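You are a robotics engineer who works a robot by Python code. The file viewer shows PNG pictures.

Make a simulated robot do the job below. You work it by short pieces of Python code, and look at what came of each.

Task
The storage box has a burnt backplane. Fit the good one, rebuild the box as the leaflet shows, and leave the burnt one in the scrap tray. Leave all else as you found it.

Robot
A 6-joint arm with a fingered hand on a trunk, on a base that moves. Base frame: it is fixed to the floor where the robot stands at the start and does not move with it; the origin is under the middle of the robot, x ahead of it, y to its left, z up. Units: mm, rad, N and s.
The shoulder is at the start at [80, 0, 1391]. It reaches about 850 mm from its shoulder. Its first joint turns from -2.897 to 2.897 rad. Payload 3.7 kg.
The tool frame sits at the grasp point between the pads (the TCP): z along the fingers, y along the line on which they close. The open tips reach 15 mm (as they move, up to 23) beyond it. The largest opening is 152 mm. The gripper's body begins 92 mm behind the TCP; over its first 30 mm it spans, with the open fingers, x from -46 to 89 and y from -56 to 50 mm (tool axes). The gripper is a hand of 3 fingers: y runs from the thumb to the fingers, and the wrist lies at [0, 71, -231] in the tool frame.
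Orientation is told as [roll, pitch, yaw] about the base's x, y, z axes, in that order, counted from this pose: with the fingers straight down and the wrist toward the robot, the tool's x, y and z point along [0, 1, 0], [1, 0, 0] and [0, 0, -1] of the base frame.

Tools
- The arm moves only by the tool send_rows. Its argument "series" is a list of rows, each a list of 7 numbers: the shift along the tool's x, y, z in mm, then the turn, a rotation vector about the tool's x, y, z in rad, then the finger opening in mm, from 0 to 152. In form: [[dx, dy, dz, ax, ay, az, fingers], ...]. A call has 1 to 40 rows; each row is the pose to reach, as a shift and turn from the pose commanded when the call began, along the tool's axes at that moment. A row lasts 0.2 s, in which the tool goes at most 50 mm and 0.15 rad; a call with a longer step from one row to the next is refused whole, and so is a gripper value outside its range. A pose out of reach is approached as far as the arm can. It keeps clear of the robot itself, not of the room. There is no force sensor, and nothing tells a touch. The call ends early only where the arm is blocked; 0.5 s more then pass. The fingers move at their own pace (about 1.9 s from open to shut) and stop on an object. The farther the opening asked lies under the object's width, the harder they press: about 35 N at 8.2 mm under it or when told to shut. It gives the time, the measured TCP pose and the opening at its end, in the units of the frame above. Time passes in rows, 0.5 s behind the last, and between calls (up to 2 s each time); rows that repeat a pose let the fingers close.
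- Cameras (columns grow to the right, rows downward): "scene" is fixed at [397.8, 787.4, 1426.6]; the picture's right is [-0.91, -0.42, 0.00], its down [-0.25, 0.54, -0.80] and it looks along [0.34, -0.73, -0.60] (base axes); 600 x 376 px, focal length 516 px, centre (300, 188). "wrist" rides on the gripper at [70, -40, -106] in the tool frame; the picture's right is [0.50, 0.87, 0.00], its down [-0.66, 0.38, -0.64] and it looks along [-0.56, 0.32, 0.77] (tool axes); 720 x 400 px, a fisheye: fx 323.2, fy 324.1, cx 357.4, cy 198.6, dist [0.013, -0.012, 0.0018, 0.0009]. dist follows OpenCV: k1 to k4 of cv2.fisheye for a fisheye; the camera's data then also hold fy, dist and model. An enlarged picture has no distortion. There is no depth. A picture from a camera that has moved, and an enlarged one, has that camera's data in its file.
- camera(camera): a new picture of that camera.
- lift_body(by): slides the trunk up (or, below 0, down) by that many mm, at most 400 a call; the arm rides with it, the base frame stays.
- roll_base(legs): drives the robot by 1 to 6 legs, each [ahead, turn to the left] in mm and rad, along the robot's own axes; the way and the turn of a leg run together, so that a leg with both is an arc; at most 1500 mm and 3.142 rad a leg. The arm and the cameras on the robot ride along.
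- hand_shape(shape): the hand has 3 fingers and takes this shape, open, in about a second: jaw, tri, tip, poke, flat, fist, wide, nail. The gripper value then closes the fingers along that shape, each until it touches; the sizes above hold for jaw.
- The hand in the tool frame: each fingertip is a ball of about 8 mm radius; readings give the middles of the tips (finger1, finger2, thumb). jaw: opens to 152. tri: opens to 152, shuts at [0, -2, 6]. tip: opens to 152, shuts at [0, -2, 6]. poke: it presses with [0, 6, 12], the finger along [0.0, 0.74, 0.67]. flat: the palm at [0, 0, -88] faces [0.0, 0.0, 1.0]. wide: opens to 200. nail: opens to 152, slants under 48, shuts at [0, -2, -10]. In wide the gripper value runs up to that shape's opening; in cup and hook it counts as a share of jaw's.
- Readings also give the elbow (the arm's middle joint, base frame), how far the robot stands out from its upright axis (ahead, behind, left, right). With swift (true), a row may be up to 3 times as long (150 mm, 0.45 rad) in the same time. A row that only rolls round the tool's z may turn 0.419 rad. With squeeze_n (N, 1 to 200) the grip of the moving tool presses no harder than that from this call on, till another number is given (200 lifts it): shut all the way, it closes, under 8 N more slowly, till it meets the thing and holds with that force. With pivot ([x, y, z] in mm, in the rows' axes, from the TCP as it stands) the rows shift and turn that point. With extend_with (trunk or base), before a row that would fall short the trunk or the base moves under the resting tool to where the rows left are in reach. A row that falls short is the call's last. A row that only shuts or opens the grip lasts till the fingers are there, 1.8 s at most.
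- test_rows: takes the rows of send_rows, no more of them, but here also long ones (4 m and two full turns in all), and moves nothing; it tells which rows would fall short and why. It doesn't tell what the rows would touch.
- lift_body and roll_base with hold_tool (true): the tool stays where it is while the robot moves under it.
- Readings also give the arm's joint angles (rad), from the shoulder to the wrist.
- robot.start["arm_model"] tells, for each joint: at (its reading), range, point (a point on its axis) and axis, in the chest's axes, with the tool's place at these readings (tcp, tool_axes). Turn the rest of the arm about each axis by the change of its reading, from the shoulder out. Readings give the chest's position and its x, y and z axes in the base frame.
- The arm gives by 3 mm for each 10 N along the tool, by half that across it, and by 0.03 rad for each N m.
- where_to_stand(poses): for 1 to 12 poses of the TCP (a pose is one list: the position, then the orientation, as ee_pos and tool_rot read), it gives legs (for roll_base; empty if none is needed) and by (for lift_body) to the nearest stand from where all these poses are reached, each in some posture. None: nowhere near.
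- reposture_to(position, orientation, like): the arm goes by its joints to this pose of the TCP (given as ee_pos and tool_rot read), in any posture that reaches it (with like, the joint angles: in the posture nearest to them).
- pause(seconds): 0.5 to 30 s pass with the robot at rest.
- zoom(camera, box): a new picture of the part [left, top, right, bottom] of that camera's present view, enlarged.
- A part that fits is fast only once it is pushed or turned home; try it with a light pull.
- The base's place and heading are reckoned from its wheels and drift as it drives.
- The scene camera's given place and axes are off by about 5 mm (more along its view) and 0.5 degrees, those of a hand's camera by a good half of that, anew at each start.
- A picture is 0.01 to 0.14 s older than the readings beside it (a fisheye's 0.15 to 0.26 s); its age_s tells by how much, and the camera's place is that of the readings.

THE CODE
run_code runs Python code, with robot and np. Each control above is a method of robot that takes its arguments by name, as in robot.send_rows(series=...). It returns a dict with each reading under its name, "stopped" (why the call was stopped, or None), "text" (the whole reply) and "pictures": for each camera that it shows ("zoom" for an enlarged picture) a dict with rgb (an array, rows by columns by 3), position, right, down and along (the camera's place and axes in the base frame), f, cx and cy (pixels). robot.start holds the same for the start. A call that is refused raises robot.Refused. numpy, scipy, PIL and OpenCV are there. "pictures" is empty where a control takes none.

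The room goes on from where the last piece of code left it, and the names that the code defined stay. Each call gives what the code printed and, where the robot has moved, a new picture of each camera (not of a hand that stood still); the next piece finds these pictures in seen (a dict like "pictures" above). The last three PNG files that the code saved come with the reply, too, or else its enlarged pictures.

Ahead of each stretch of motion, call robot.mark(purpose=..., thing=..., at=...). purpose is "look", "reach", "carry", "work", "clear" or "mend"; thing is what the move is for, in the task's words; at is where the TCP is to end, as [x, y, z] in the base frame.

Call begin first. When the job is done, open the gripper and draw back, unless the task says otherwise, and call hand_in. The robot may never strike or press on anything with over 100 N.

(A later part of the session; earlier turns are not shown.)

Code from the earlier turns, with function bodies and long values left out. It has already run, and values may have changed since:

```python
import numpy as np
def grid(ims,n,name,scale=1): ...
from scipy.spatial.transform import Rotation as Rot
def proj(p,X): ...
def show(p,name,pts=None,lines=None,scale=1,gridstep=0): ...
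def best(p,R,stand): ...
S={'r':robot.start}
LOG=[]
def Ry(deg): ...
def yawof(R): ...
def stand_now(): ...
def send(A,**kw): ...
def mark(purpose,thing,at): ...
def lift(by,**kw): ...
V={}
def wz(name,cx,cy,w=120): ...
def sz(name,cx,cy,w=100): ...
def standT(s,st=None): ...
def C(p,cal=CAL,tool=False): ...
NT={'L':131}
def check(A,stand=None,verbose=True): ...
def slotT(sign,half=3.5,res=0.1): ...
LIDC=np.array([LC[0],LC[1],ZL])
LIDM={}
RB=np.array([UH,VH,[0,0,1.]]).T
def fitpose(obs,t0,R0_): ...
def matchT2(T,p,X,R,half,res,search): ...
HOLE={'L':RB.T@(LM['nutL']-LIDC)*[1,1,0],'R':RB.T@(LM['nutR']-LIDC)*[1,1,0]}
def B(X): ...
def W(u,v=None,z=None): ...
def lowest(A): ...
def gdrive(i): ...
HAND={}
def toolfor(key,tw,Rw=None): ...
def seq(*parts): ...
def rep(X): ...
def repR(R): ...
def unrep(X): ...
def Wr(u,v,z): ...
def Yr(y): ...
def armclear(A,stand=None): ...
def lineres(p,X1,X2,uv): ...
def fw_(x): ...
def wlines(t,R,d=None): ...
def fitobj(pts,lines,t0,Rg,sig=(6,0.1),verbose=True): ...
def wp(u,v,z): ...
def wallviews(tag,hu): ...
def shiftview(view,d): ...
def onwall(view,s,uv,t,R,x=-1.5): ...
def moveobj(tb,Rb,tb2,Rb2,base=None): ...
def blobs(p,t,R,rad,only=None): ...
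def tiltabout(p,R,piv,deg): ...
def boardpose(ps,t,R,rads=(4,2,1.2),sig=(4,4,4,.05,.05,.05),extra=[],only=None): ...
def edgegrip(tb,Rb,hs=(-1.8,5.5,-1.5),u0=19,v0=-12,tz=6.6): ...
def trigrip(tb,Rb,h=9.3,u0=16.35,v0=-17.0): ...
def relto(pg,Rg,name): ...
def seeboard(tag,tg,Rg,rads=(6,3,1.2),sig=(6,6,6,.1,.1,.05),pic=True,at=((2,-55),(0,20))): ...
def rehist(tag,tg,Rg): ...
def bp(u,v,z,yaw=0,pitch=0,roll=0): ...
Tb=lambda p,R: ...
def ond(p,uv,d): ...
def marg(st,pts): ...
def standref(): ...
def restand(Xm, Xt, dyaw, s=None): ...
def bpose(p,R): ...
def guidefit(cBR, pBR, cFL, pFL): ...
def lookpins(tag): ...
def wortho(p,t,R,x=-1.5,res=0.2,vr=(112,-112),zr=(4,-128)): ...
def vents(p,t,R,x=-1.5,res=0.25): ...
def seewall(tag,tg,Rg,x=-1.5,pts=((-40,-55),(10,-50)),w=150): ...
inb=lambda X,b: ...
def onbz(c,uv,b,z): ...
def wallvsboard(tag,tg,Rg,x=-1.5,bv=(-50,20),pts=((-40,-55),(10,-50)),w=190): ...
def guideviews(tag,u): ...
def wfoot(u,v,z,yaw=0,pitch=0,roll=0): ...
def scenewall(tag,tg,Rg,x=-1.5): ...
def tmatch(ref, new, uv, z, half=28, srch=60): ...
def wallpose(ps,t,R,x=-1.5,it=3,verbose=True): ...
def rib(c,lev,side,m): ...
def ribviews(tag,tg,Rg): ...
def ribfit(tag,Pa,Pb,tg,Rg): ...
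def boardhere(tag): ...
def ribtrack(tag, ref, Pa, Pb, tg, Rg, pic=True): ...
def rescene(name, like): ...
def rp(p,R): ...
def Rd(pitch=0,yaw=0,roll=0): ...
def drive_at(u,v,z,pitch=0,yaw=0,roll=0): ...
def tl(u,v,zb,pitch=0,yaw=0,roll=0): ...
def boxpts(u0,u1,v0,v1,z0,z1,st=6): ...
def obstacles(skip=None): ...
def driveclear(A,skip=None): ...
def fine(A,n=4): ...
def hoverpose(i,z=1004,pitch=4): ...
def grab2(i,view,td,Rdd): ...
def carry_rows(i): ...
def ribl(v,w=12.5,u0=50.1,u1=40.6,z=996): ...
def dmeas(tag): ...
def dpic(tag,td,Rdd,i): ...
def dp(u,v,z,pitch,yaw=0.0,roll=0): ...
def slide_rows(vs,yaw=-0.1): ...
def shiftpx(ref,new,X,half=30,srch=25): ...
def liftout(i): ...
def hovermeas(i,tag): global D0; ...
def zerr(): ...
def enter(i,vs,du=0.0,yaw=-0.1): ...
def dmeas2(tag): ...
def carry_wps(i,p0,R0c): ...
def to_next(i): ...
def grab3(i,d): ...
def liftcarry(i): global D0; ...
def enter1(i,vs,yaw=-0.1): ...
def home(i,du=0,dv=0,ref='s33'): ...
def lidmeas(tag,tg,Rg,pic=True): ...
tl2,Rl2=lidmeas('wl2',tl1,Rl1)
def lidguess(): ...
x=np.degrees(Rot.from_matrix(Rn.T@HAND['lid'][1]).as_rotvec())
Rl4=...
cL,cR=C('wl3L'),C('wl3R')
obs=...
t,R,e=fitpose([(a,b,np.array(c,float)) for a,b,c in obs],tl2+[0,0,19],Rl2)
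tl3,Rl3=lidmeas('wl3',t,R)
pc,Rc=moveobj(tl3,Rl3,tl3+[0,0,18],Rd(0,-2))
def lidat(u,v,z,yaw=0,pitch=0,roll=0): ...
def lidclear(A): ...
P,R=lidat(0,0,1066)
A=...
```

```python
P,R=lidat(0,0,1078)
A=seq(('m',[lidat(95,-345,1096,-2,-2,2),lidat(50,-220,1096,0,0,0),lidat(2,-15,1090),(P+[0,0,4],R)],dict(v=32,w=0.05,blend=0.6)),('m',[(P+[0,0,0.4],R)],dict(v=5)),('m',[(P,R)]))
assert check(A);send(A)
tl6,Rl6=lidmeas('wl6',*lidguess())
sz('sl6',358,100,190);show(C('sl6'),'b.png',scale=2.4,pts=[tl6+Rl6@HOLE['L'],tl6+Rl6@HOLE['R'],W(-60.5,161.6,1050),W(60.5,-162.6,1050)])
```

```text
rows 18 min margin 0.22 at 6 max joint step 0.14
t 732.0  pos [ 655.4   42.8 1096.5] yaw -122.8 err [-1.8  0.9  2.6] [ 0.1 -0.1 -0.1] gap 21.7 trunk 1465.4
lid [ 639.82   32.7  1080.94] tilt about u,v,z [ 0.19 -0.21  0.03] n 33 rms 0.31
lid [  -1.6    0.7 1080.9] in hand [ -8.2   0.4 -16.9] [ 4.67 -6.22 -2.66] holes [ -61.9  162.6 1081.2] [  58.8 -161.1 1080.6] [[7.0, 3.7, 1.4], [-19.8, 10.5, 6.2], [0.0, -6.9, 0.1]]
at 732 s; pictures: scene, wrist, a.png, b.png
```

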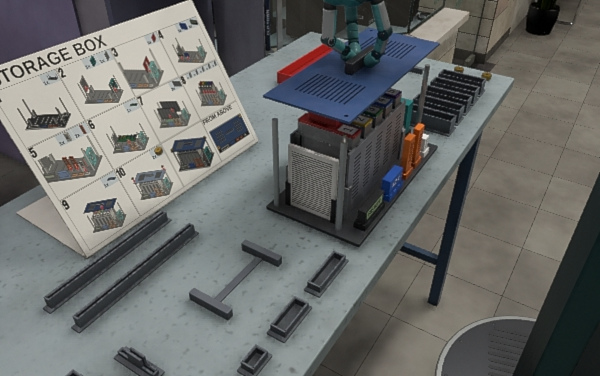

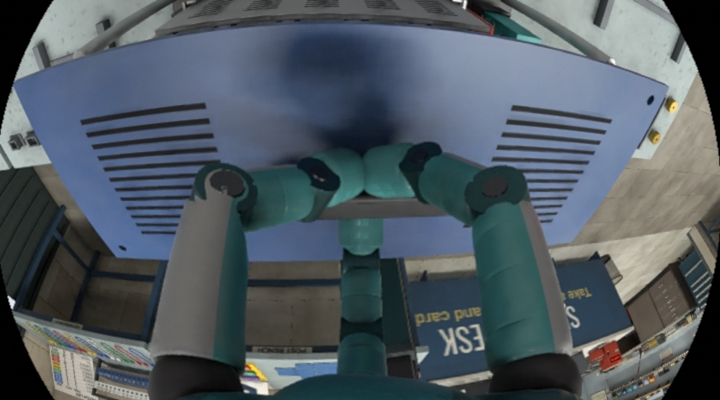

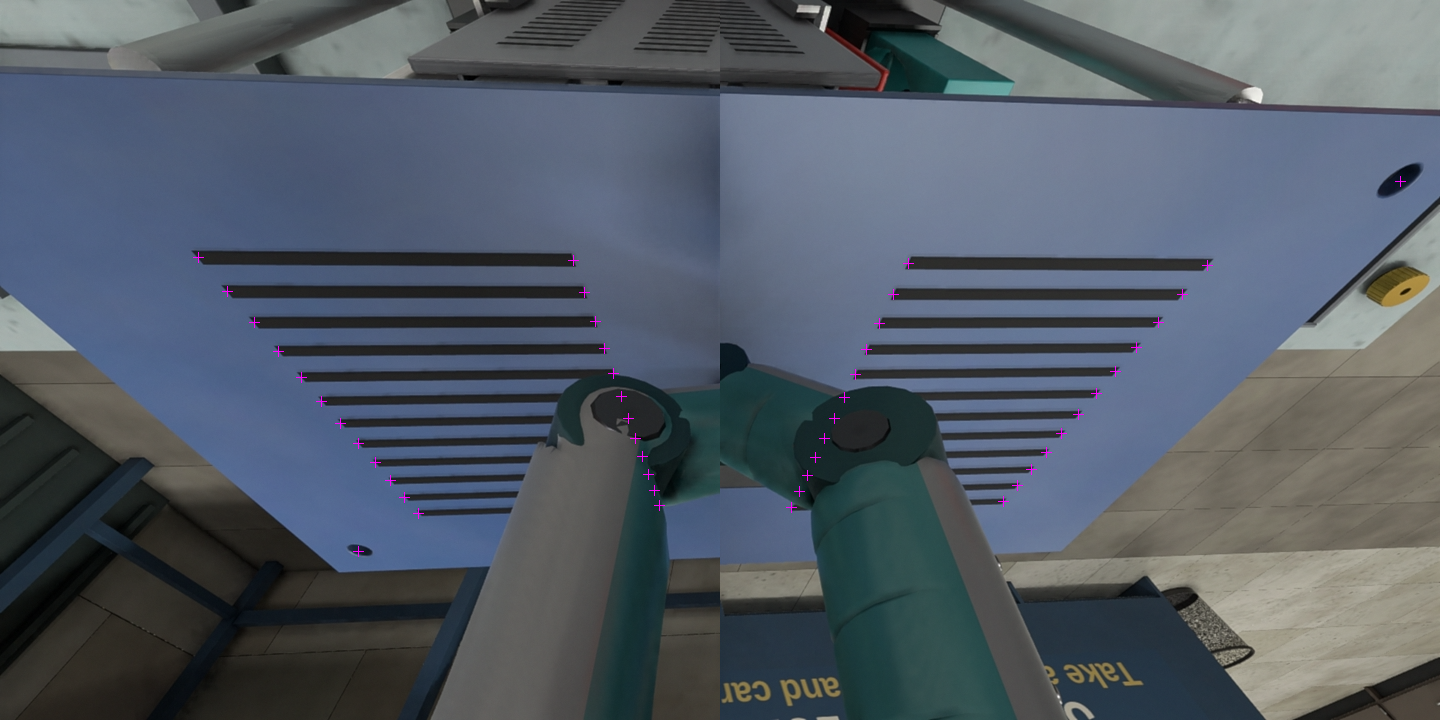

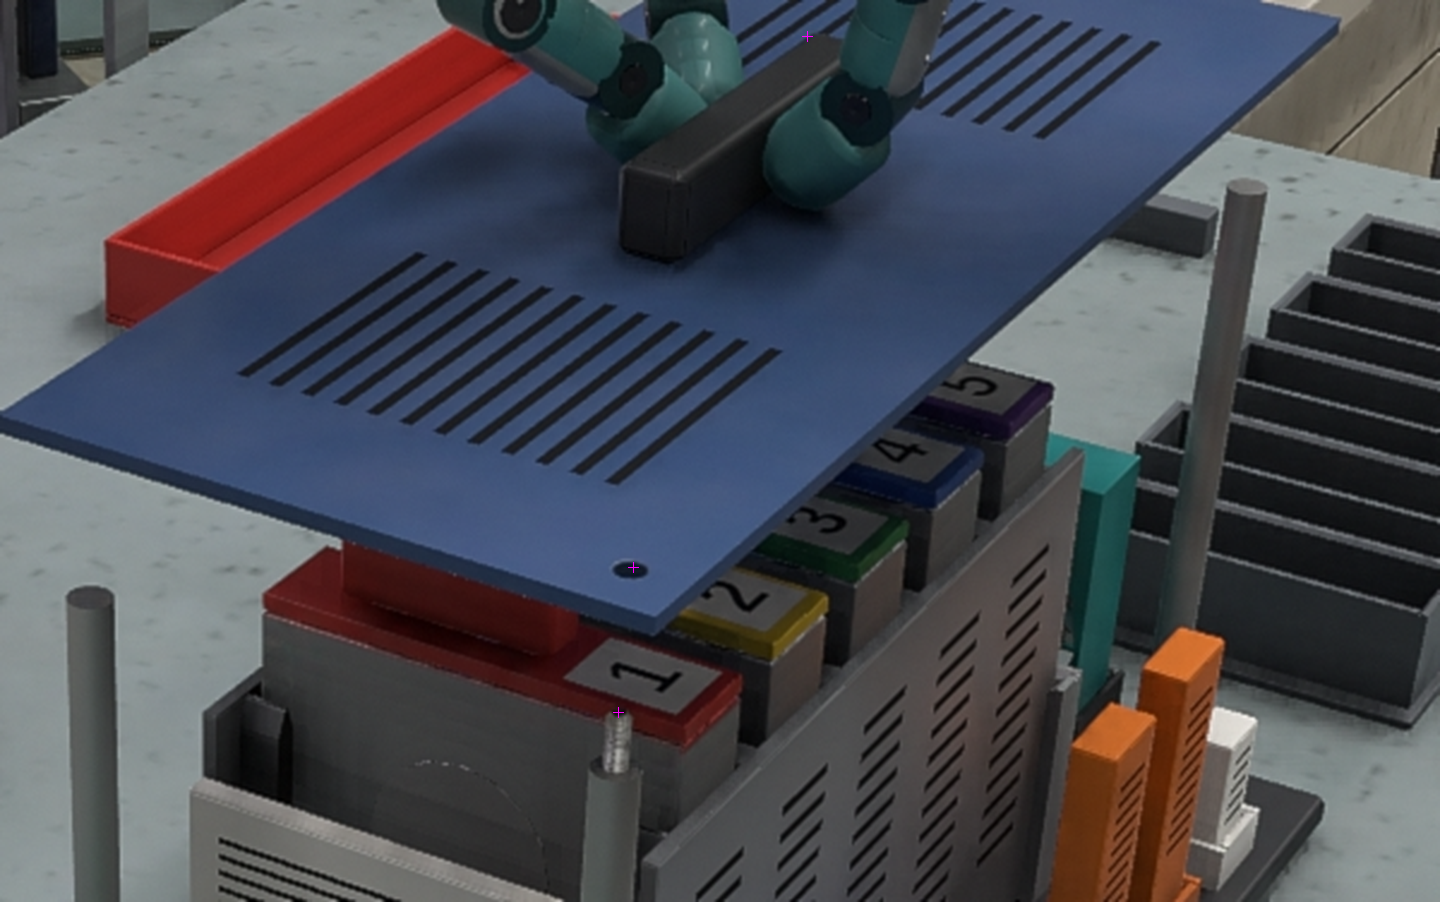

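```python
SL,SR=np.array([-60.5,161.6]),np.array([60.5,-162.6])
def scenelid(tag,tg,Rg):
    ps=[]
    for n,v in (('L',110),('R',-110)):
        sz(tag+n,*proj(C('s113'),tg+Rg@np.array([0,v,0])),100);ps.append(C(tag+n))
    return ps
def lidobs(ps,t,R,thr=0.85):
    obs=[]
    for p in ps:
        for k,m in LIDM.items():
            r=matchT2(slotT(1 if k[0] in 'LM' else -1),p,t+R@m,R,3.5,0.1,3.2)
            if r and r[1]>thr: obs.append((k,p,m,proj(p,r[0]),R.T@(r[0]-t)-m))
    return obs
ps=scenelid('sl6',tl6,Rl6)
for name,pp,t,R in (('now',ps,tl6,Rl6),('seated',[C('s19'),C('s19b'),C('s20')],LIDC,RB)):
    ob=lidobs(pp,t,R)
    for g in 'LRMQ':
        d=np.array([o[4][:2] for o in ob if o[0][0]==g])
        if len(d): print(name,g,len(d),d.mean(0).round(2),d.std(0).round(2))
c=C('wl6');wz('wl6p',*proj(c,W(*SR,1020)),110);wz('wl6q',*proj(c,W(60.5,162,1010)),130)
def postl(u,v,c,r=5.5,z0=900,z1=1038):
    d=(W(u,v,1000)-c['position']);n=np.cross(d,[0,0,1]);n/=np.linalg.norm(n)
    ring=[W(u+r*np.cos(a),v+r*np.sin(a),z1) for a in np.linspace(0,2*np.pi,25)]
    return [[W(u,v,z0)+s*r*n,W(u,v,z1)+s*r*n] for s in(-1,1)]+[ring]
grid([show(C('wl6q'),None,lines=postl(60.3,161.7,c)),show(C('wl6p'),None,lines=postl(*SR,c))],2,'a.png',1.1)
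grid([V['s19b'],V['s19s'],V['sl6L'],V['sl6R']],2,'b.png',1.3)
```

```text
now L 12 [0.44 0.47] [0.05 0.04]
now R 12 [0.37 0.61] [0.05 0.06]
now M 4 [0.05 1.21] [0.01 0.02]
now Q 8 [-0.01  1.73] [0.02 0.05]
seated L 12 [-0.23 -0.28] [0.07 0.05]
seated R 18 [-0.41 -0.18] [0.35 0.2 ]
seated M 10 [-0.77  0.04] [0.45 0.16]
seated Q 7 [-0.81  0.2 ] [0.45 0.18]
at 732 s; pictures: a.png, b.png
```

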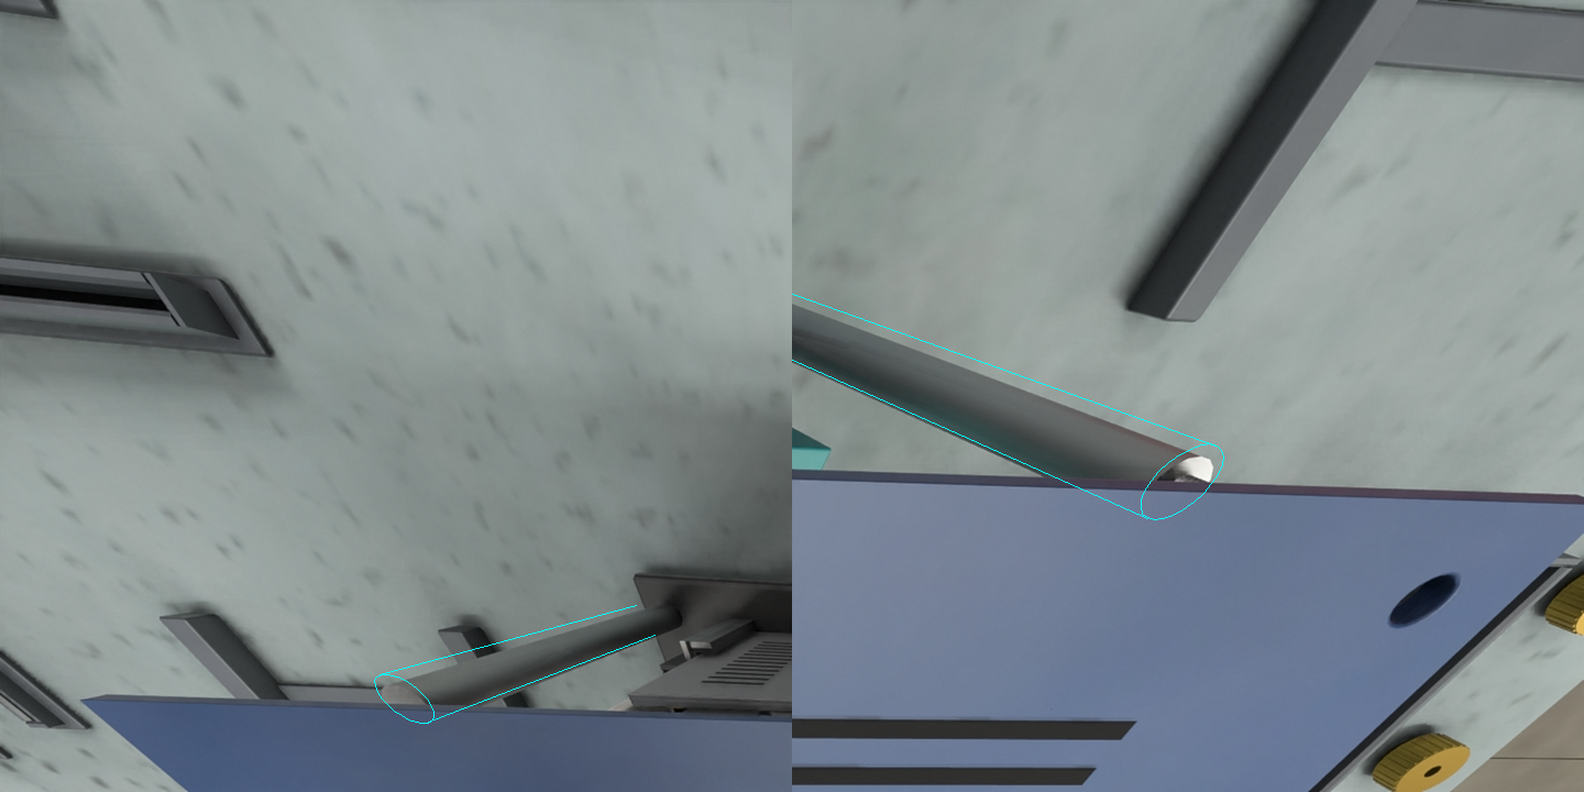

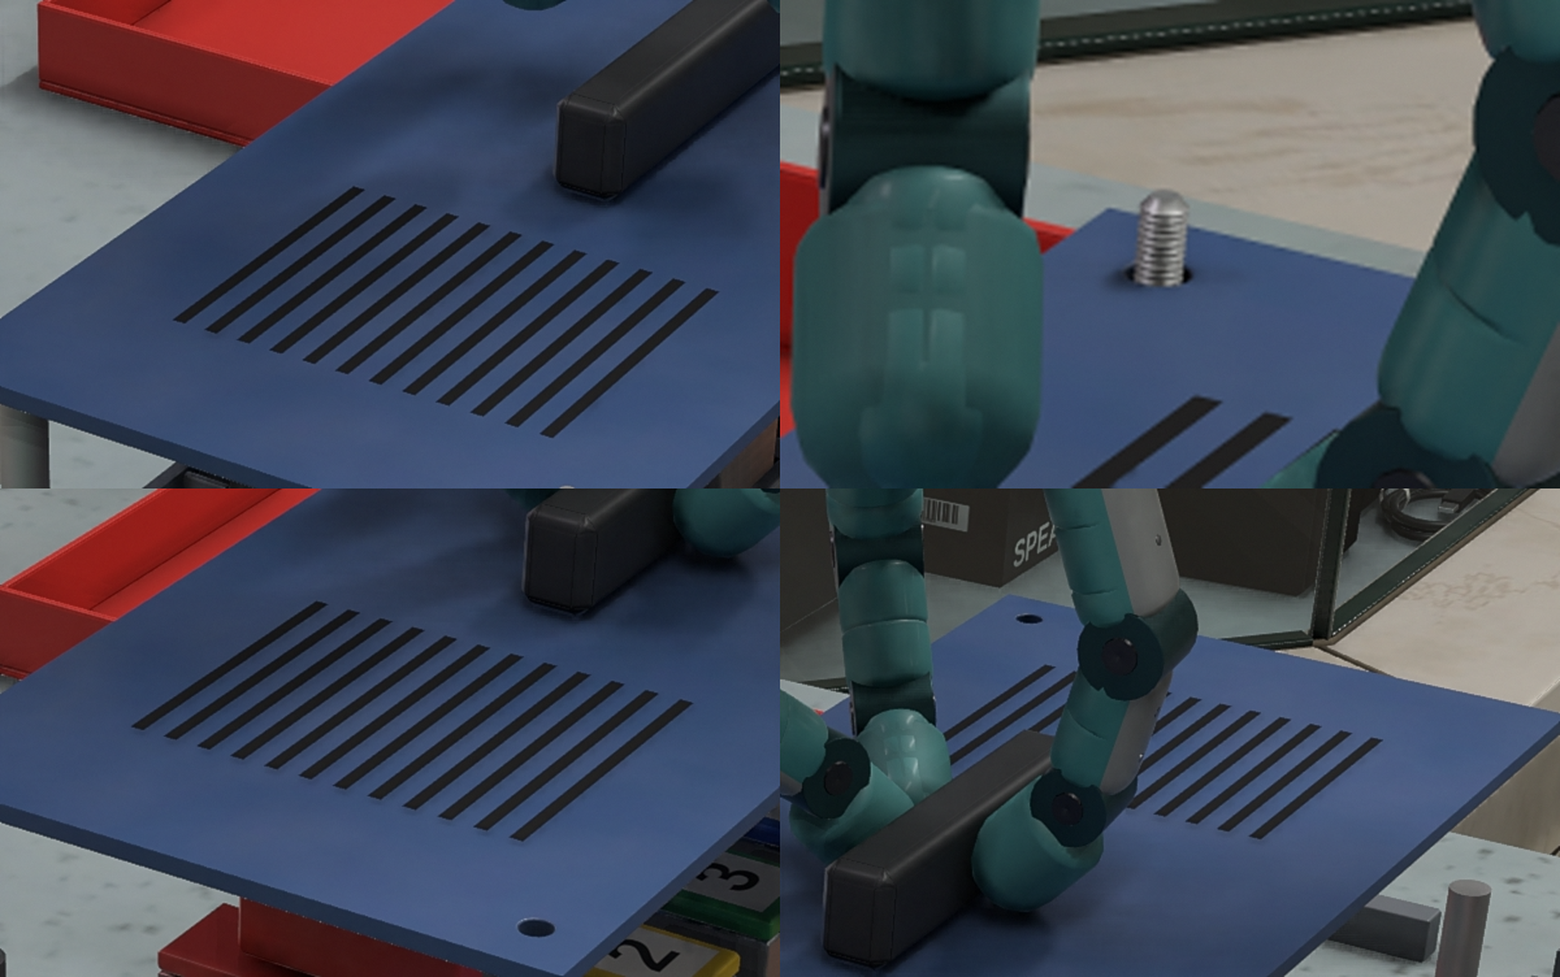

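```python
tt=tl6+RB@[0.7,0.4,-0.4]
pc,Rc=moveobj(tt,Rl6,W(0,-0.1,1057.0),RB)
A=seq(('m',[(pc+[0,0,0.4],Rc)],dict(v=8)),('m',[(pc,Rc)]));send(A)
def lidcheck(tag):
    t,R=lidmeas('w'+tag,*lidguess(),pic=False)
    ps=scenelid('s'+tag,t,R);ob=lidobs(ps,t,R);ref={'L':(-0.23,-0.28),'R':(-0.25,-0.25),'M':(-0.45,0.0),'Q':(-0.5,0.1)}
    for g in 'LRMQ':
        d=np.array([o[4][:2] for o in ob if o[0][0]==g])
        if len(d): print(g,len(d),'scene - wrist',(d.mean(0)-ref[g]).round(2))
    c=C('w'+tag);wz('w'+tag+'p',*proj(c,W(*SR,1020)),110);wz('w'+tag+'q',*proj(c,W(60.5,162,1010)),130)
    grid([show(C('w'+tag+'q'),None,lines=postl(60.3,161.7,c,5)),show(C('w'+tag+'p'),None,lines=postl(*SR,c,5))],2,'a.png',1.1)
    for n,s in (('l',SL),('r',SR)): sz('s'+tag+n,*proj(C('s113'),W(*s,1050)),40)
    grid([show(C('s'+tag+n),None,pts=[W(*s,z) for z in (1038,1050,B(t+R@HOLE[n.upper()])[2])]) for n,s in (('l',SL),('r',SR))],2,'b.png',1.3)
    return t,R
tl7,Rl7=lidcheck('l7')
```

```text
t 733.1  pos [ 656.3   39.7 1073.7] yaw -122.7 err [-1.7 -0.9  3.4] [-0.   0.1 -0.1] gap 21.7 trunk 1465.4
lid [ 640.3    29.59 1058.15] tilt about u,v,z [ 0.05  0.21 -0.02] n 33 rms 0.32
lid [  -0.8   -2.3 1058.2] in hand [ -8.2   0.4 -16.9] [ 4.78 -6.22 -2.66] holes [ -61.   159.6 1058.5] [  59.5 -164.2 1057.8] [[7.0, 3.7, 1.4], [-19.8, 10.5, 6.2], [0.0, -6.9, 0.1]]
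L 12 scene - wrist [0.05 1.27]
R 12 scene - wrist [0.34 0.75]
M 4 scene - wrist [ 0.91 -0.54]
Q 8 scene - wrist [ 1.25 -1.05]
at 733 s; pictures: scene, wrist, a.png, b.png
```

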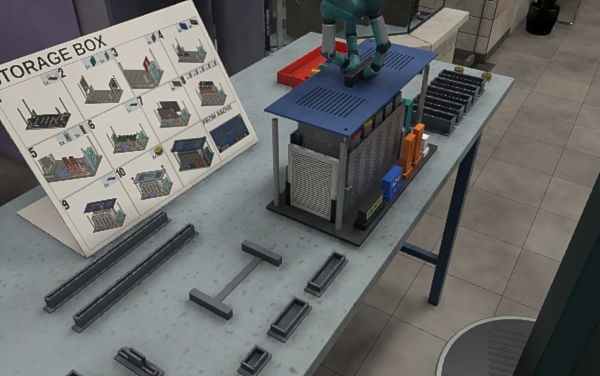

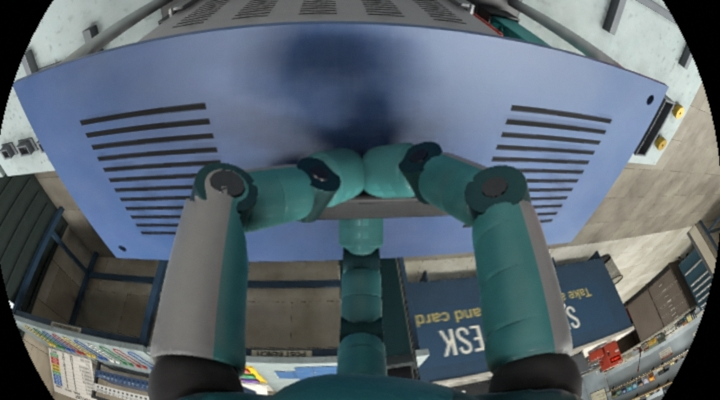

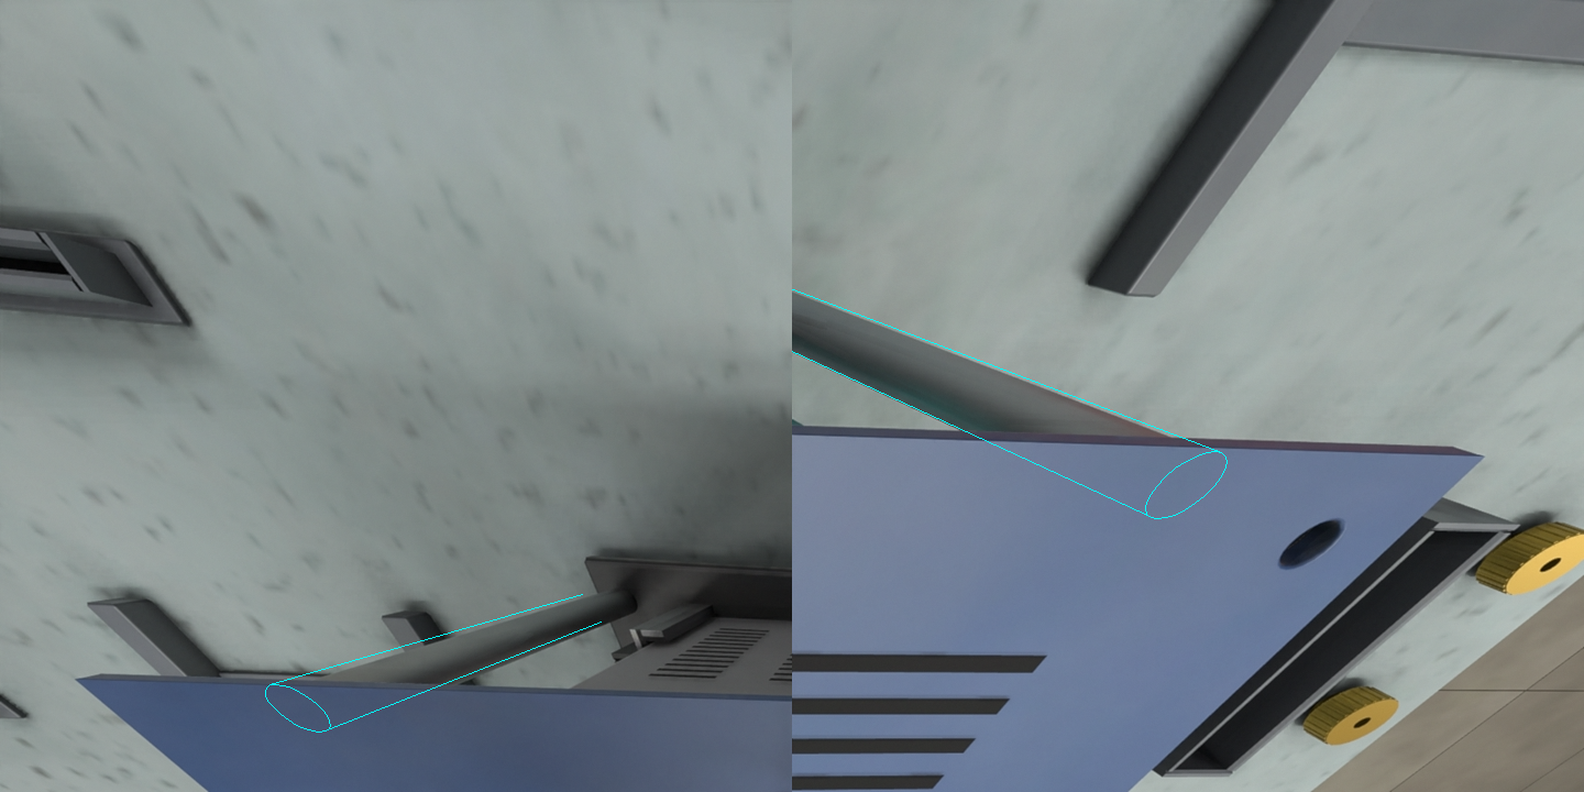

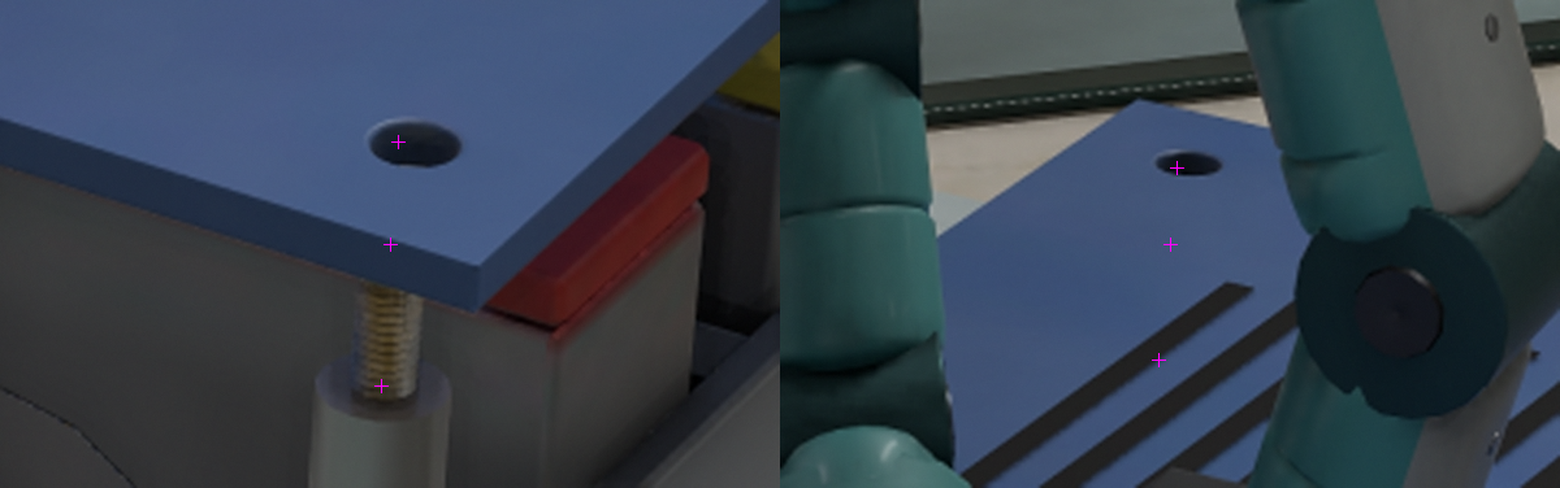

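```python
pc=S['cmd'][0]+repR(RB)@[0.5,1.5,-3.3];Rc=S['cmd'][1]
send([(pc+[0,0,1.5],Rc,8),(pc+[0,0,0.3],Rc,8),(pc,Rc,8)])
tl8,Rl8=lidcheck('l8')
```

```text
t 734.7  pos [ 656.5   40.2 1068.5] yaw -122.7 err [-2.1 -1.9  1.5] [ 0.   0.1 -0.1] gap 21.6 trunk 1465.4
lid [ 640.53   30.27 1052.68] tilt about u,v,z [ 0.06  0.11 -0.  ] n 33 rms 0.31
lid [  -0.6   -1.6 1052.7] in hand [ -8.2   0.4 -16.9] [ 4.72 -6.23 -2.67] holes [ -60.9  160.3 1053. ] [  59.7 -163.5 1052.4] [[7.0, 3.7, 1.4], [-19.8, 10.5, 6.2], [0.0, -6.9, 0.1]]
L 12 scene - wrist [ 1.72 -0.37]
R 12 scene - wrist [ 1.82 -0.77]
M 4 scene - wrist [ 1.92 -1.64]
Q 8 scene - wrist [ 2.12 -1.84]
at 735 s; pictures: scene, wrist, a.png, b.png
```

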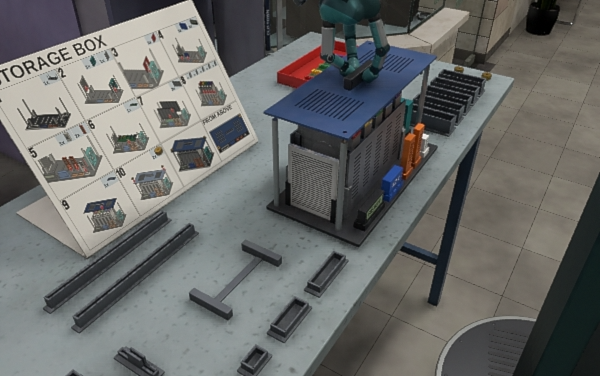

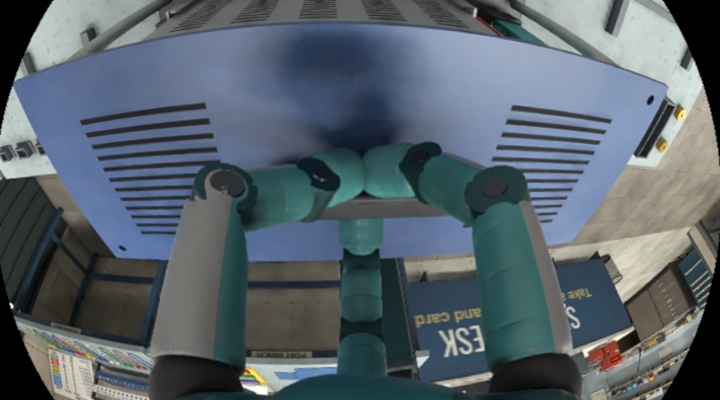

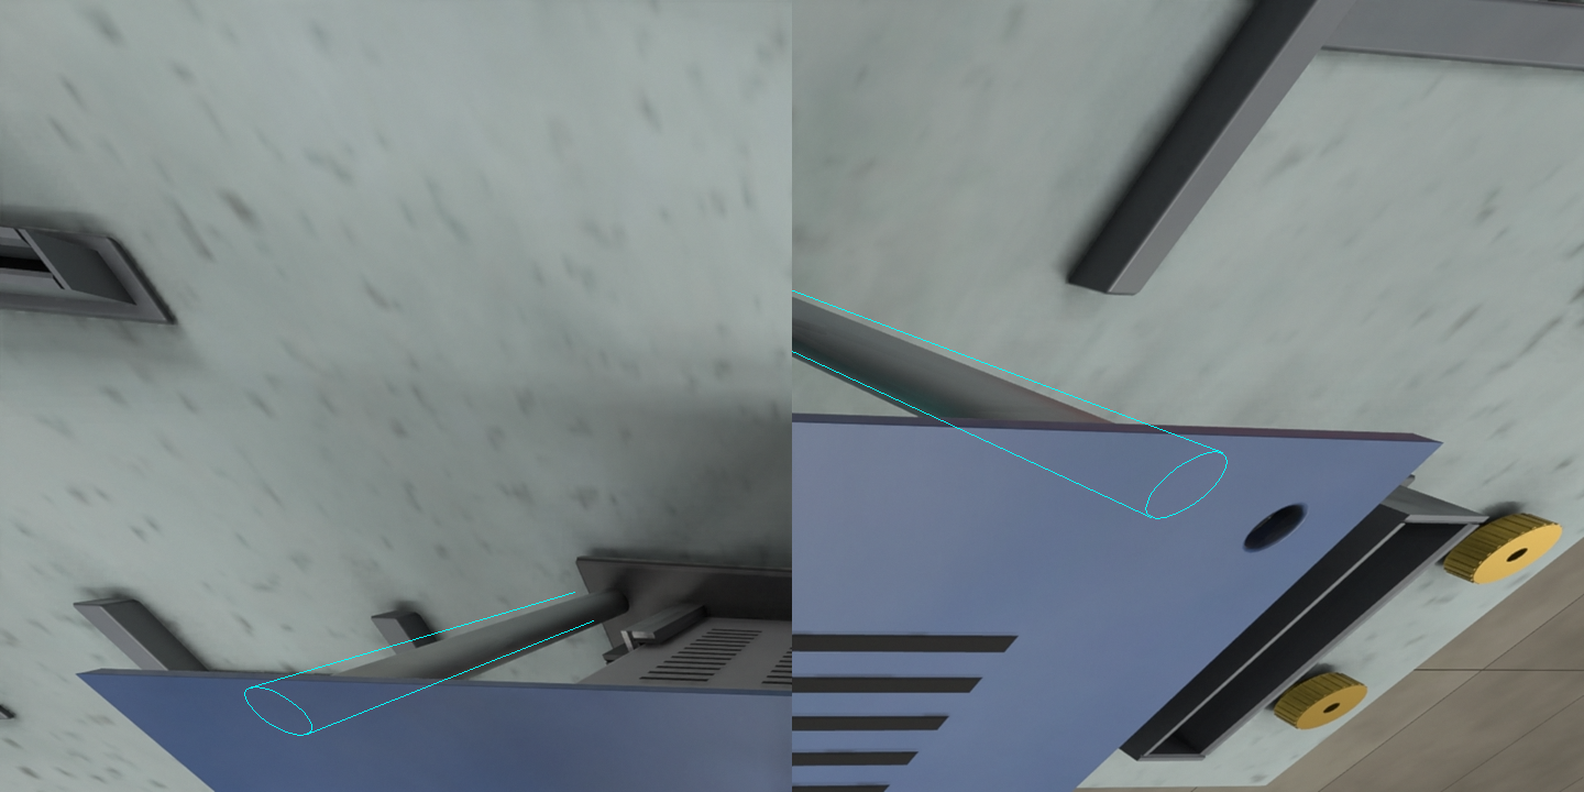

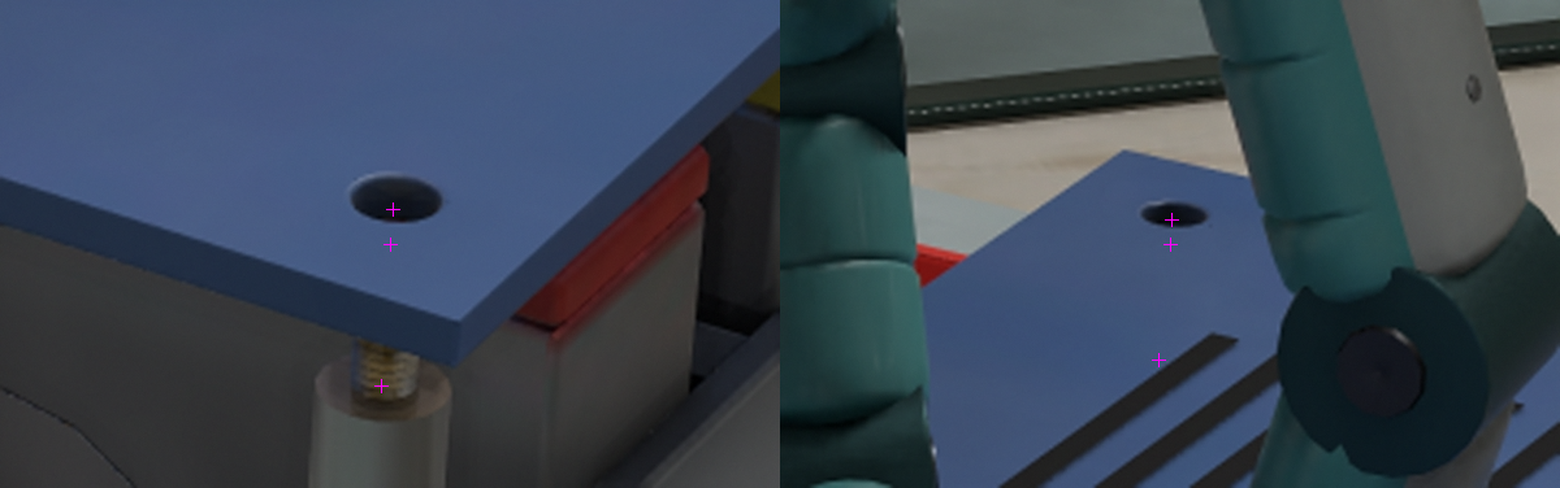

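```python
pc=S['cmd'][0].copy()+repR(RB)@[0,0.3,0];h0=HAND['lid']
send([(pc-[0,0,z],Rc,8) for z in (2,4,6,6.3)])
tl9,Rl9=lidmeas('wl9',*lidguess(),pic=False)
dh=np.degrees(Rot.from_matrix(h0[1].T@HAND['lid'][1]).magnitude());print(dh)
if dh<0.5:
    send([(pc-[0,0,z],Rc,8) for z in (8.5,10.7,12,12.3)])
    tl9,Rl9=lidmeas('wl9',*lidguess(),pic=False)
for n,s in (('l',SL),('r',SR)): sz('sl9'+n,*proj(C('s113'),W(*s,1045)),40)
c=C('wl9')
for n,s in (('l',SL),('r',SR)): wz('wl9'+n,*proj(c,W(*s,1044)),50)
grid([V['sl9l'],V['sl9r']],2,'a.png',1.3);grid([V['wl9l'],V['wl9r']],2,'b.png',0.8)
```

```text
t 736.0  pos [ 656.7   42.1 1064. ] yaw -122.7 err [-1.9 -0.3  3.3] [ 0.   0.1 -0.1] gap 21.6 trunk 1465.4
lid [ 640.82   31.95 1048.06] tilt about u,v,z [0.03 0.12 0.  ] n 33 rms 0.32
lid [  -0.5    0.1 1048.1] in hand [ -8.2   0.4 -16.9] [ 4.72 -6.23 -2.67] holes [ -60.8  162.  1048.3] [  59.8 -161.8 1047.8] [[7.0, 3.7, 1.4], [-19.8, 10.5, 6.2], [0.0, -6.9, 0.1]]
0.00797286748914342
t 736.8  pos [ 657.7   42.7 1058.7] yaw -122.7 err [-0.9  0.3  4. ] [ 0.1 -0.  -0. ] gap 21.6 trunk 1463.6
lid [ 641.56   32.49 1042.68] tilt about u,v,z [ 0.12 -0.11  0.02] n 33 rms 0.32
lid [   0.2    0.7 1042.7] in hand [ -8.3   0.4 -16.9] [ 4.72 -6.4  -2.66] holes [ -60.2  162.6 1042.9] [  60.5 -161.1 1042.4] [[7.0, 3.7, 1.4], [-19.8, 10.5, 6.2], [0.0, -6.9, 0.1]]
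at 737 s; pictures: scene, wrist, a.png, b.png
```

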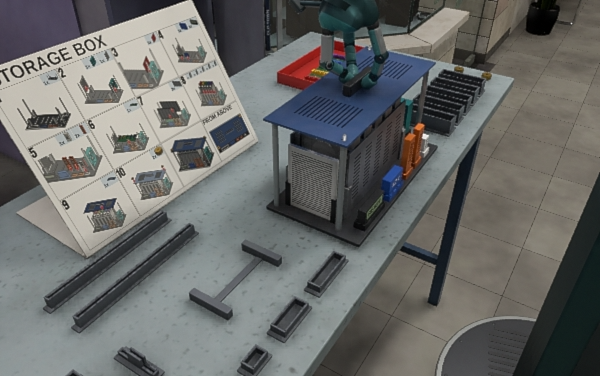

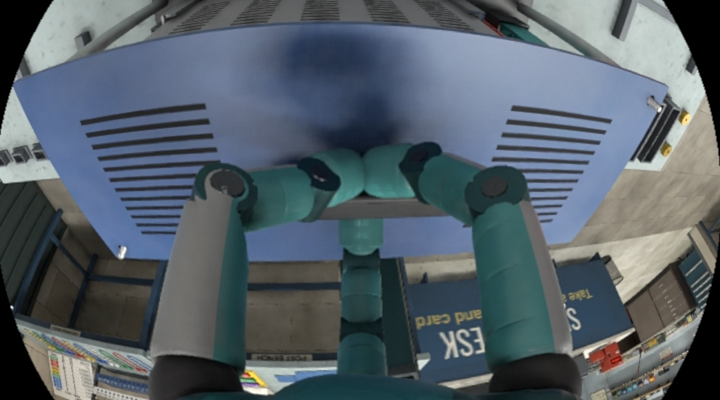

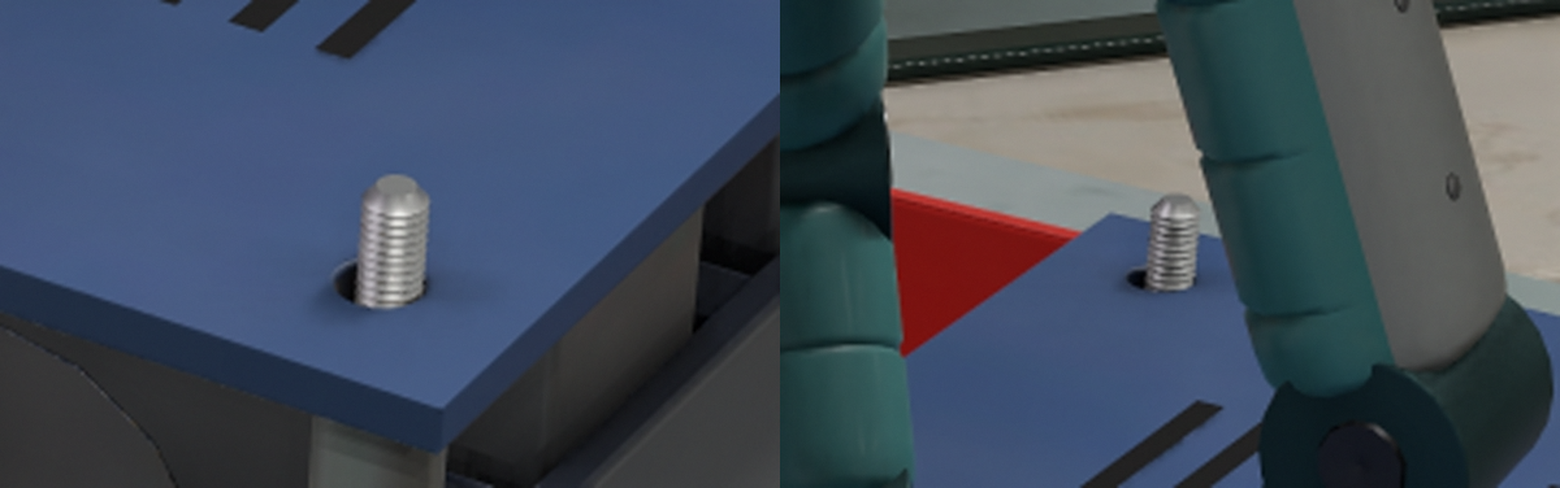

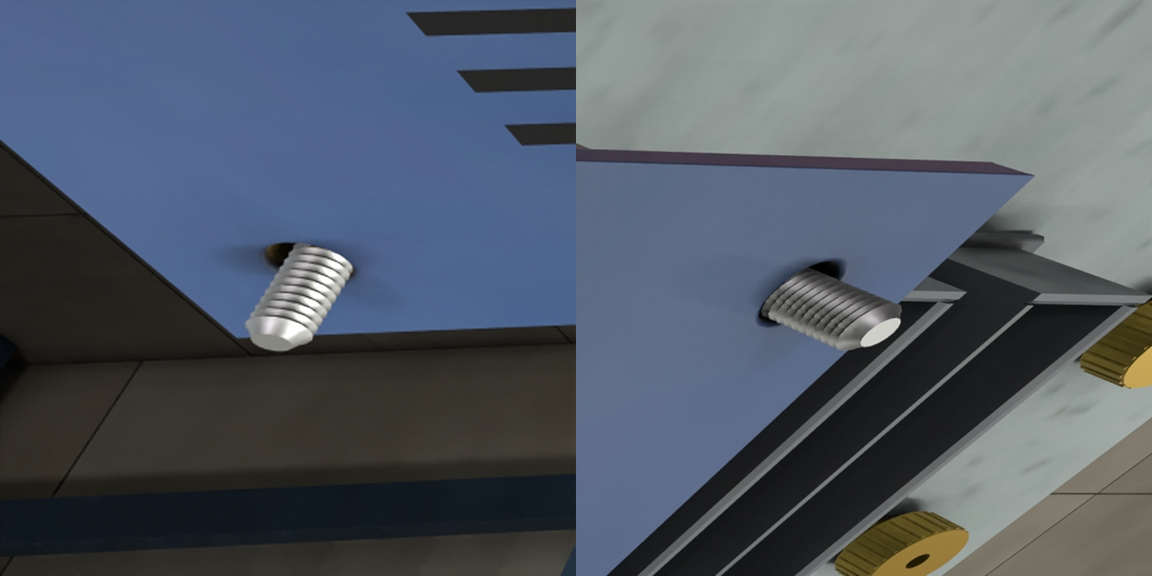

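```python
st=stand_now();hd=np.array([np.cos(st[2]),np.sin(st[2])])
def yr(p,st,lo=-200,hi=0,mm=0.03):
    f=[]
    for y in range(lo,hi,2):
        q,m=best(p,Ry(y),st)
        if m>mm and q[3]>0.3: f.append(y)
    runs=np.split(f,np.where(np.diff(f)>2)[0]+1)
    return [(int(r[0]),int(r[-1])) for r in runs if len(r)]
for back in (0,40,70,100,140):
    s=(st[0]-back*hd[0],st[1]-back*hd[1],st[2],1473)
    print(back,'L',yr(Wr(*SL,1061),s),'R',yr(Wr(*SR,1061),s),'N1',[(z,yr(Wr(-88.8,-569.2,876),s[:3]+(z,),-200,-100)) for z in (1473,1420,1370)])
print(NT)
for e in LOG:
    if 20<e[0]<200: print(e[0],B(e[1]).round(1),round(yawof(e[2]),1),'cmd',B(e[3]).round(1),round(yawof(e[4]),1))
```

```text
0 L [(-200, -146), (-128, -62)] R [(-200, -184), (-162, -60)] N1 [(1473, [(-200, -126)]), (1420, [(-200, -102)]), (1370, [(-200, -110)])]
40 L [(-200, -150), (-132, -48)] R [(-200, -188), (-168, -50)] N1 [(1473, [(-200, -156)]), (1420, [(-200, -126)]), (1370, [(-200, -102)])]
70 L [(-200, -154), (-134, -40)] R [(-200, -190), (-170, -58)] N1 [(1473, [(-200, -180)]), (1420, [(-200, -150)]), (1370, [(-200, -128)])]
100 L [(-200, -156), (-136, -32)] R [(-200, -194), (-174, -68)] N1 [(1473, []), (1420, [(-200, -172)]), (1370, [(-200, -150)])]
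140 L [(-200, -160), (-140, -36), (-20, -20)] R [(-200, -198), (-178, -82)] N1 [(1473, []), (1420, []), (1370, [(-200, -182)])]
{'L': 1489.5, 'R': 1543}
20.1 [ -60.2  160.9 1086.1] -128.1 cmd [ -60.2  159.8 1086. ] -128.0
23.1 [ -61.1  160.9 1058. ] -128.0 cmd [ -61.5  161.7 1059.5] -128.0
25.4 [ -60.3  160.5 1058.6] -58.0 cmd [ -61.5  161.7 1059.8] -58.0
26.5 [ -59.9  160.8 1059.6] -58.2 cmd [ -61.5  161.7 1064.5] -58.0
29.6 [ -61.2  161.4 1061.8] -127.9 cmd [ -61.9  162.2 1060. ] -128.0
32.6 [ -60.1  161.4 1059.9] -56.8 cmd [ -62.1  162.3 1061. ] -57.0
37.5 [ -59.5  161.1 1060.3] -56.8 cmd [ -62.1  162.3 1061.6] -57.0
42.3 [ -60.5  160.4 1060. ] -57.0 cmd [ -61.   161.6 1061.8] -57.0
46.9 [ -60.5  160.5 1059.8] -56.8 cmd [ -61.   161.6 1061.9] -57.0
51.7 [ -60.6  160.8 1060.3] -56.9 cmd [ -61.   161.6 1062. ] -57.0
56.5 [ -60.8  160.7 1060.2] -57.0 cmd [ -61.   161.6 1062.2] -57.0
61.3 [ -60.3  160.9 1060.4] -57.0 cmd [ -61.   161.6 1062.3] -57.0
66.2 [ -59.9  161.5 1062. ] -57.0 cmd [ -61.   161.6 1062.5] -57.0
70.8 [ -59.5  161.5 1061.6] -57.0 cmd [ -61.   161.6 1062.6] -57.0
75.4 [ -60.7  162.7 1060.4] -56.9 cmd [ -61.   161.6 1062.8] -57.0
80.3 [ -60.6  162.4 1061.9] -56.7 cmd [ -61.   161.6 1062.9] -57.0
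85.1 [ -60.2  162.3 1061.9] -56.7 cmd [ -61.   161.6 1063.1] -57.0
89.9 [ -60.   162.1 1061.5] -56.9 cmd [ -61.   161.6 1063.2] -57.0
94.7 [ -60.3  162.2 1062. ] -56.9 cmd [ -61.   161.6 1063.4] -57.0
99.5 [ -61.5  160.8 1063.5] -57.0 cmd [ -61.   161.6 1063.5] -57.0
100.2 [ -59.4  163.  1064.4] -57.1 cmd [ -61.   161.6 1067.5] -57.0
104.6 [ -59.9  160.9 1061.5] -56.9 cmd [ -60.7  161.6 1063. ] -57.0
109.0 [ -60.1  162.7 1062.8] -57.0 cmd [ -60.7  161.6 1063.2] -57.0
113.5 [ -60.2  162.7 1062.5] -56.8 cmd [ -60.7  161.6 1063.4] -57.0
118.2 [ -60.4  162.2 1062.3] -57.0 cmd [ -60.7  161.6 1063.5] -57.0
122.8 [ -60.2  159.7 1065.8] -57.0 cmd [ -60.7  161.6 1063.7] -57.0
128.6 [ -85.  -571.2  931.7] -164.9 cmd [ -84.3 -569.5  930. ] -165.0
130.7 [ -88.2 -569.1  876.5] -164.9 cmd [ -89.4 -569.   876.6] -165.0
132.2 [ -89.1 -568.2  876. ] -164.9 cmd [ -89.4 -569.   876.6] -165.0
133.3 [ -89.8 -568.4  915. ] -164.9 cmd [ -89.4 -569.   916.6] -165.0
136.5 [  60.4 -162.8 1088.2] -160.1 cmd [  59.5 -162.5 1088. ] -160.0
138.7 [  61.  -161.9 1057.1] -161.2 cmd [  60.1 -161.1 1059. ] -161.0
141.1 [  59.6 -161.3 1057.3] -59.8 cmd [  60.1 -161.1 1059.5] -60.0
146.5 [  57.7 -162.  1059.3] -59.0 cmd [  60.2 -161.4 1060.8] -59.0
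152.1 [  57.5 -161.1 1056.5] -58.9 cmd [  59.5 -162.  1061.2] -59.0
157.5 [  58.7 -162.3 1058.4] -58.7 cmd [  59.5 -162.  1061.4] -59.0
162.9 [  58.5 -162.4 1058.9] -58.8 cmd [  59.5 -162.  1061.7] -59.0
168.1 [  58.9 -162.5 1058.9] -59.0 cmd [  59.5 -162.  1061.9] -59.0
173.3 [  58.  -162.6 1058.9] -59.1 cmd [  59.5 -162.  1062.1] -59.0
178.7 [  59.8 -160.5 1058.9] -58.8 cmd [  59.5 -162.  1062.3] -59.0
184.1 [  59.  -162.4 1060.1] -58.9 cmd [  59.5 -162.  1062.5] -59.0
189.4 [  59.5 -162.4 1060.4] -59.0 cmd [  59.5 -162.  1062.8] -59.0
194.7 [  59.4 -162.9 1060. ] -58.8 cmd [  59.5 -162.  1063. ] -59.0
at 737 s; pictures: none, as the robot has not moved
```

```python
pc=S['cmd'][0].copy()+repR(RB)@[-0.5,-0.4,0];Rc=S['cmd'][1]
mark('work','lid',pc)
send([(pc-[0,0,z],Rc,8) for z in (1.5,3,3.3)])
def lidseat(tag):
    ob=lidobs(scenelid(tag,LIDC,RB),LIDC,RB);ref={'L':(-0.23,-0.28),'R':(-0.25,-0.25),'M':(-0.45,0.0),'Q':(-0.5,0.1)}
    for g in 'LRMQ':
        d=np.array([o[4][:2] for o in ob if o[0][0]==g])
        if len(d): print(g,len(d),'now - first',(d.mean(0)-ref[g]).round(2))
lidseat('sla')
N2=np.array([-17,-566.8]);N1=np.array([-88.8,-569.2])
Ph=Wr(*N2,896);p1=pc+[0,0,2]
A=seq(('rows',[(p1,Rc,8)]),('g',40),('m',[(p1+[0,0,30],Rc,40),(Wr(10,-120,1100),Yr(-135),38),(Wr(5,-290,1080),Yr(-155),36),(Wr(-12,-500,975),Yr(-172),34),(Ph+[0,0,22],Yr(-174),34)],dict(v=44,blend=0.5)),('m',[(Ph+[0,0,0.4],)],dict(v=11,ease=False)),('m',[(Ph,)]))
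print(check(A),armclear(A),lowest(A),[B(unrep(a[0])).round().tolist() for a in A])
```

```text
t 737.5  pos [ 657.7   42.5 1058.4] yaw -122.7 err [-0.4  0.5  7. ] [ 0.1 -0.2 -0. ] gap 21.4 trunk 1463.7
L 12 now - first [0.43 0.81]
R 12 now - first [0.47 0.74]
M 5 now - first [0.52 0.4 ]
Q 8 now - first [0.62 0.7 ]
rows 22 min margin 0.33 at 8 max joint step 0.19
True (153, 21, (-50, -480, 1019), [-270.0, -415.0, 1207.0]) [1040, 1040, 1058, 1073, 1078, 1082, 1081, 1076, 1071, 1065, 1052, 1033, 1014, 995, 976, 956, 929, 910, 902, 891, 880, 880] [[11.0, 2.0, 1057.0], [11.0, 2.0, 1057.0], [11.0, 0.0, 1075.0], [11.0, -23.0, 1089.0], [10.0, -65.0, 1094.0], [10.0, -107.0, 1098.0], [9.0, -149.0, 1097.0], [8.0, -191.0, 1092.0], [7.0, -233.0, 1087.0], [5.0, -275.0, 1081.0], [3.0, -314.0, 1068.0], [-0.0, -352.0, 1049.0], [-3.0, -390.0, 1030.0], [-6.0, -428.0, 1011.0], [-9.0, -465.0, 992.0], [-12.0, -502.0, 972.0], [-15.0, -535.0, 945.0], [-16.0, -557.0, 926.0], [-17.0, -567.0, 918.0], [-17.0, -567.0, 907.0], [-17.0, -567.0, 896.0], [-17.0, -567.0, 896.0]]
at 738 s; pictures: scene, wrist, 1312_zoom.png, 1313_zoom.png
```

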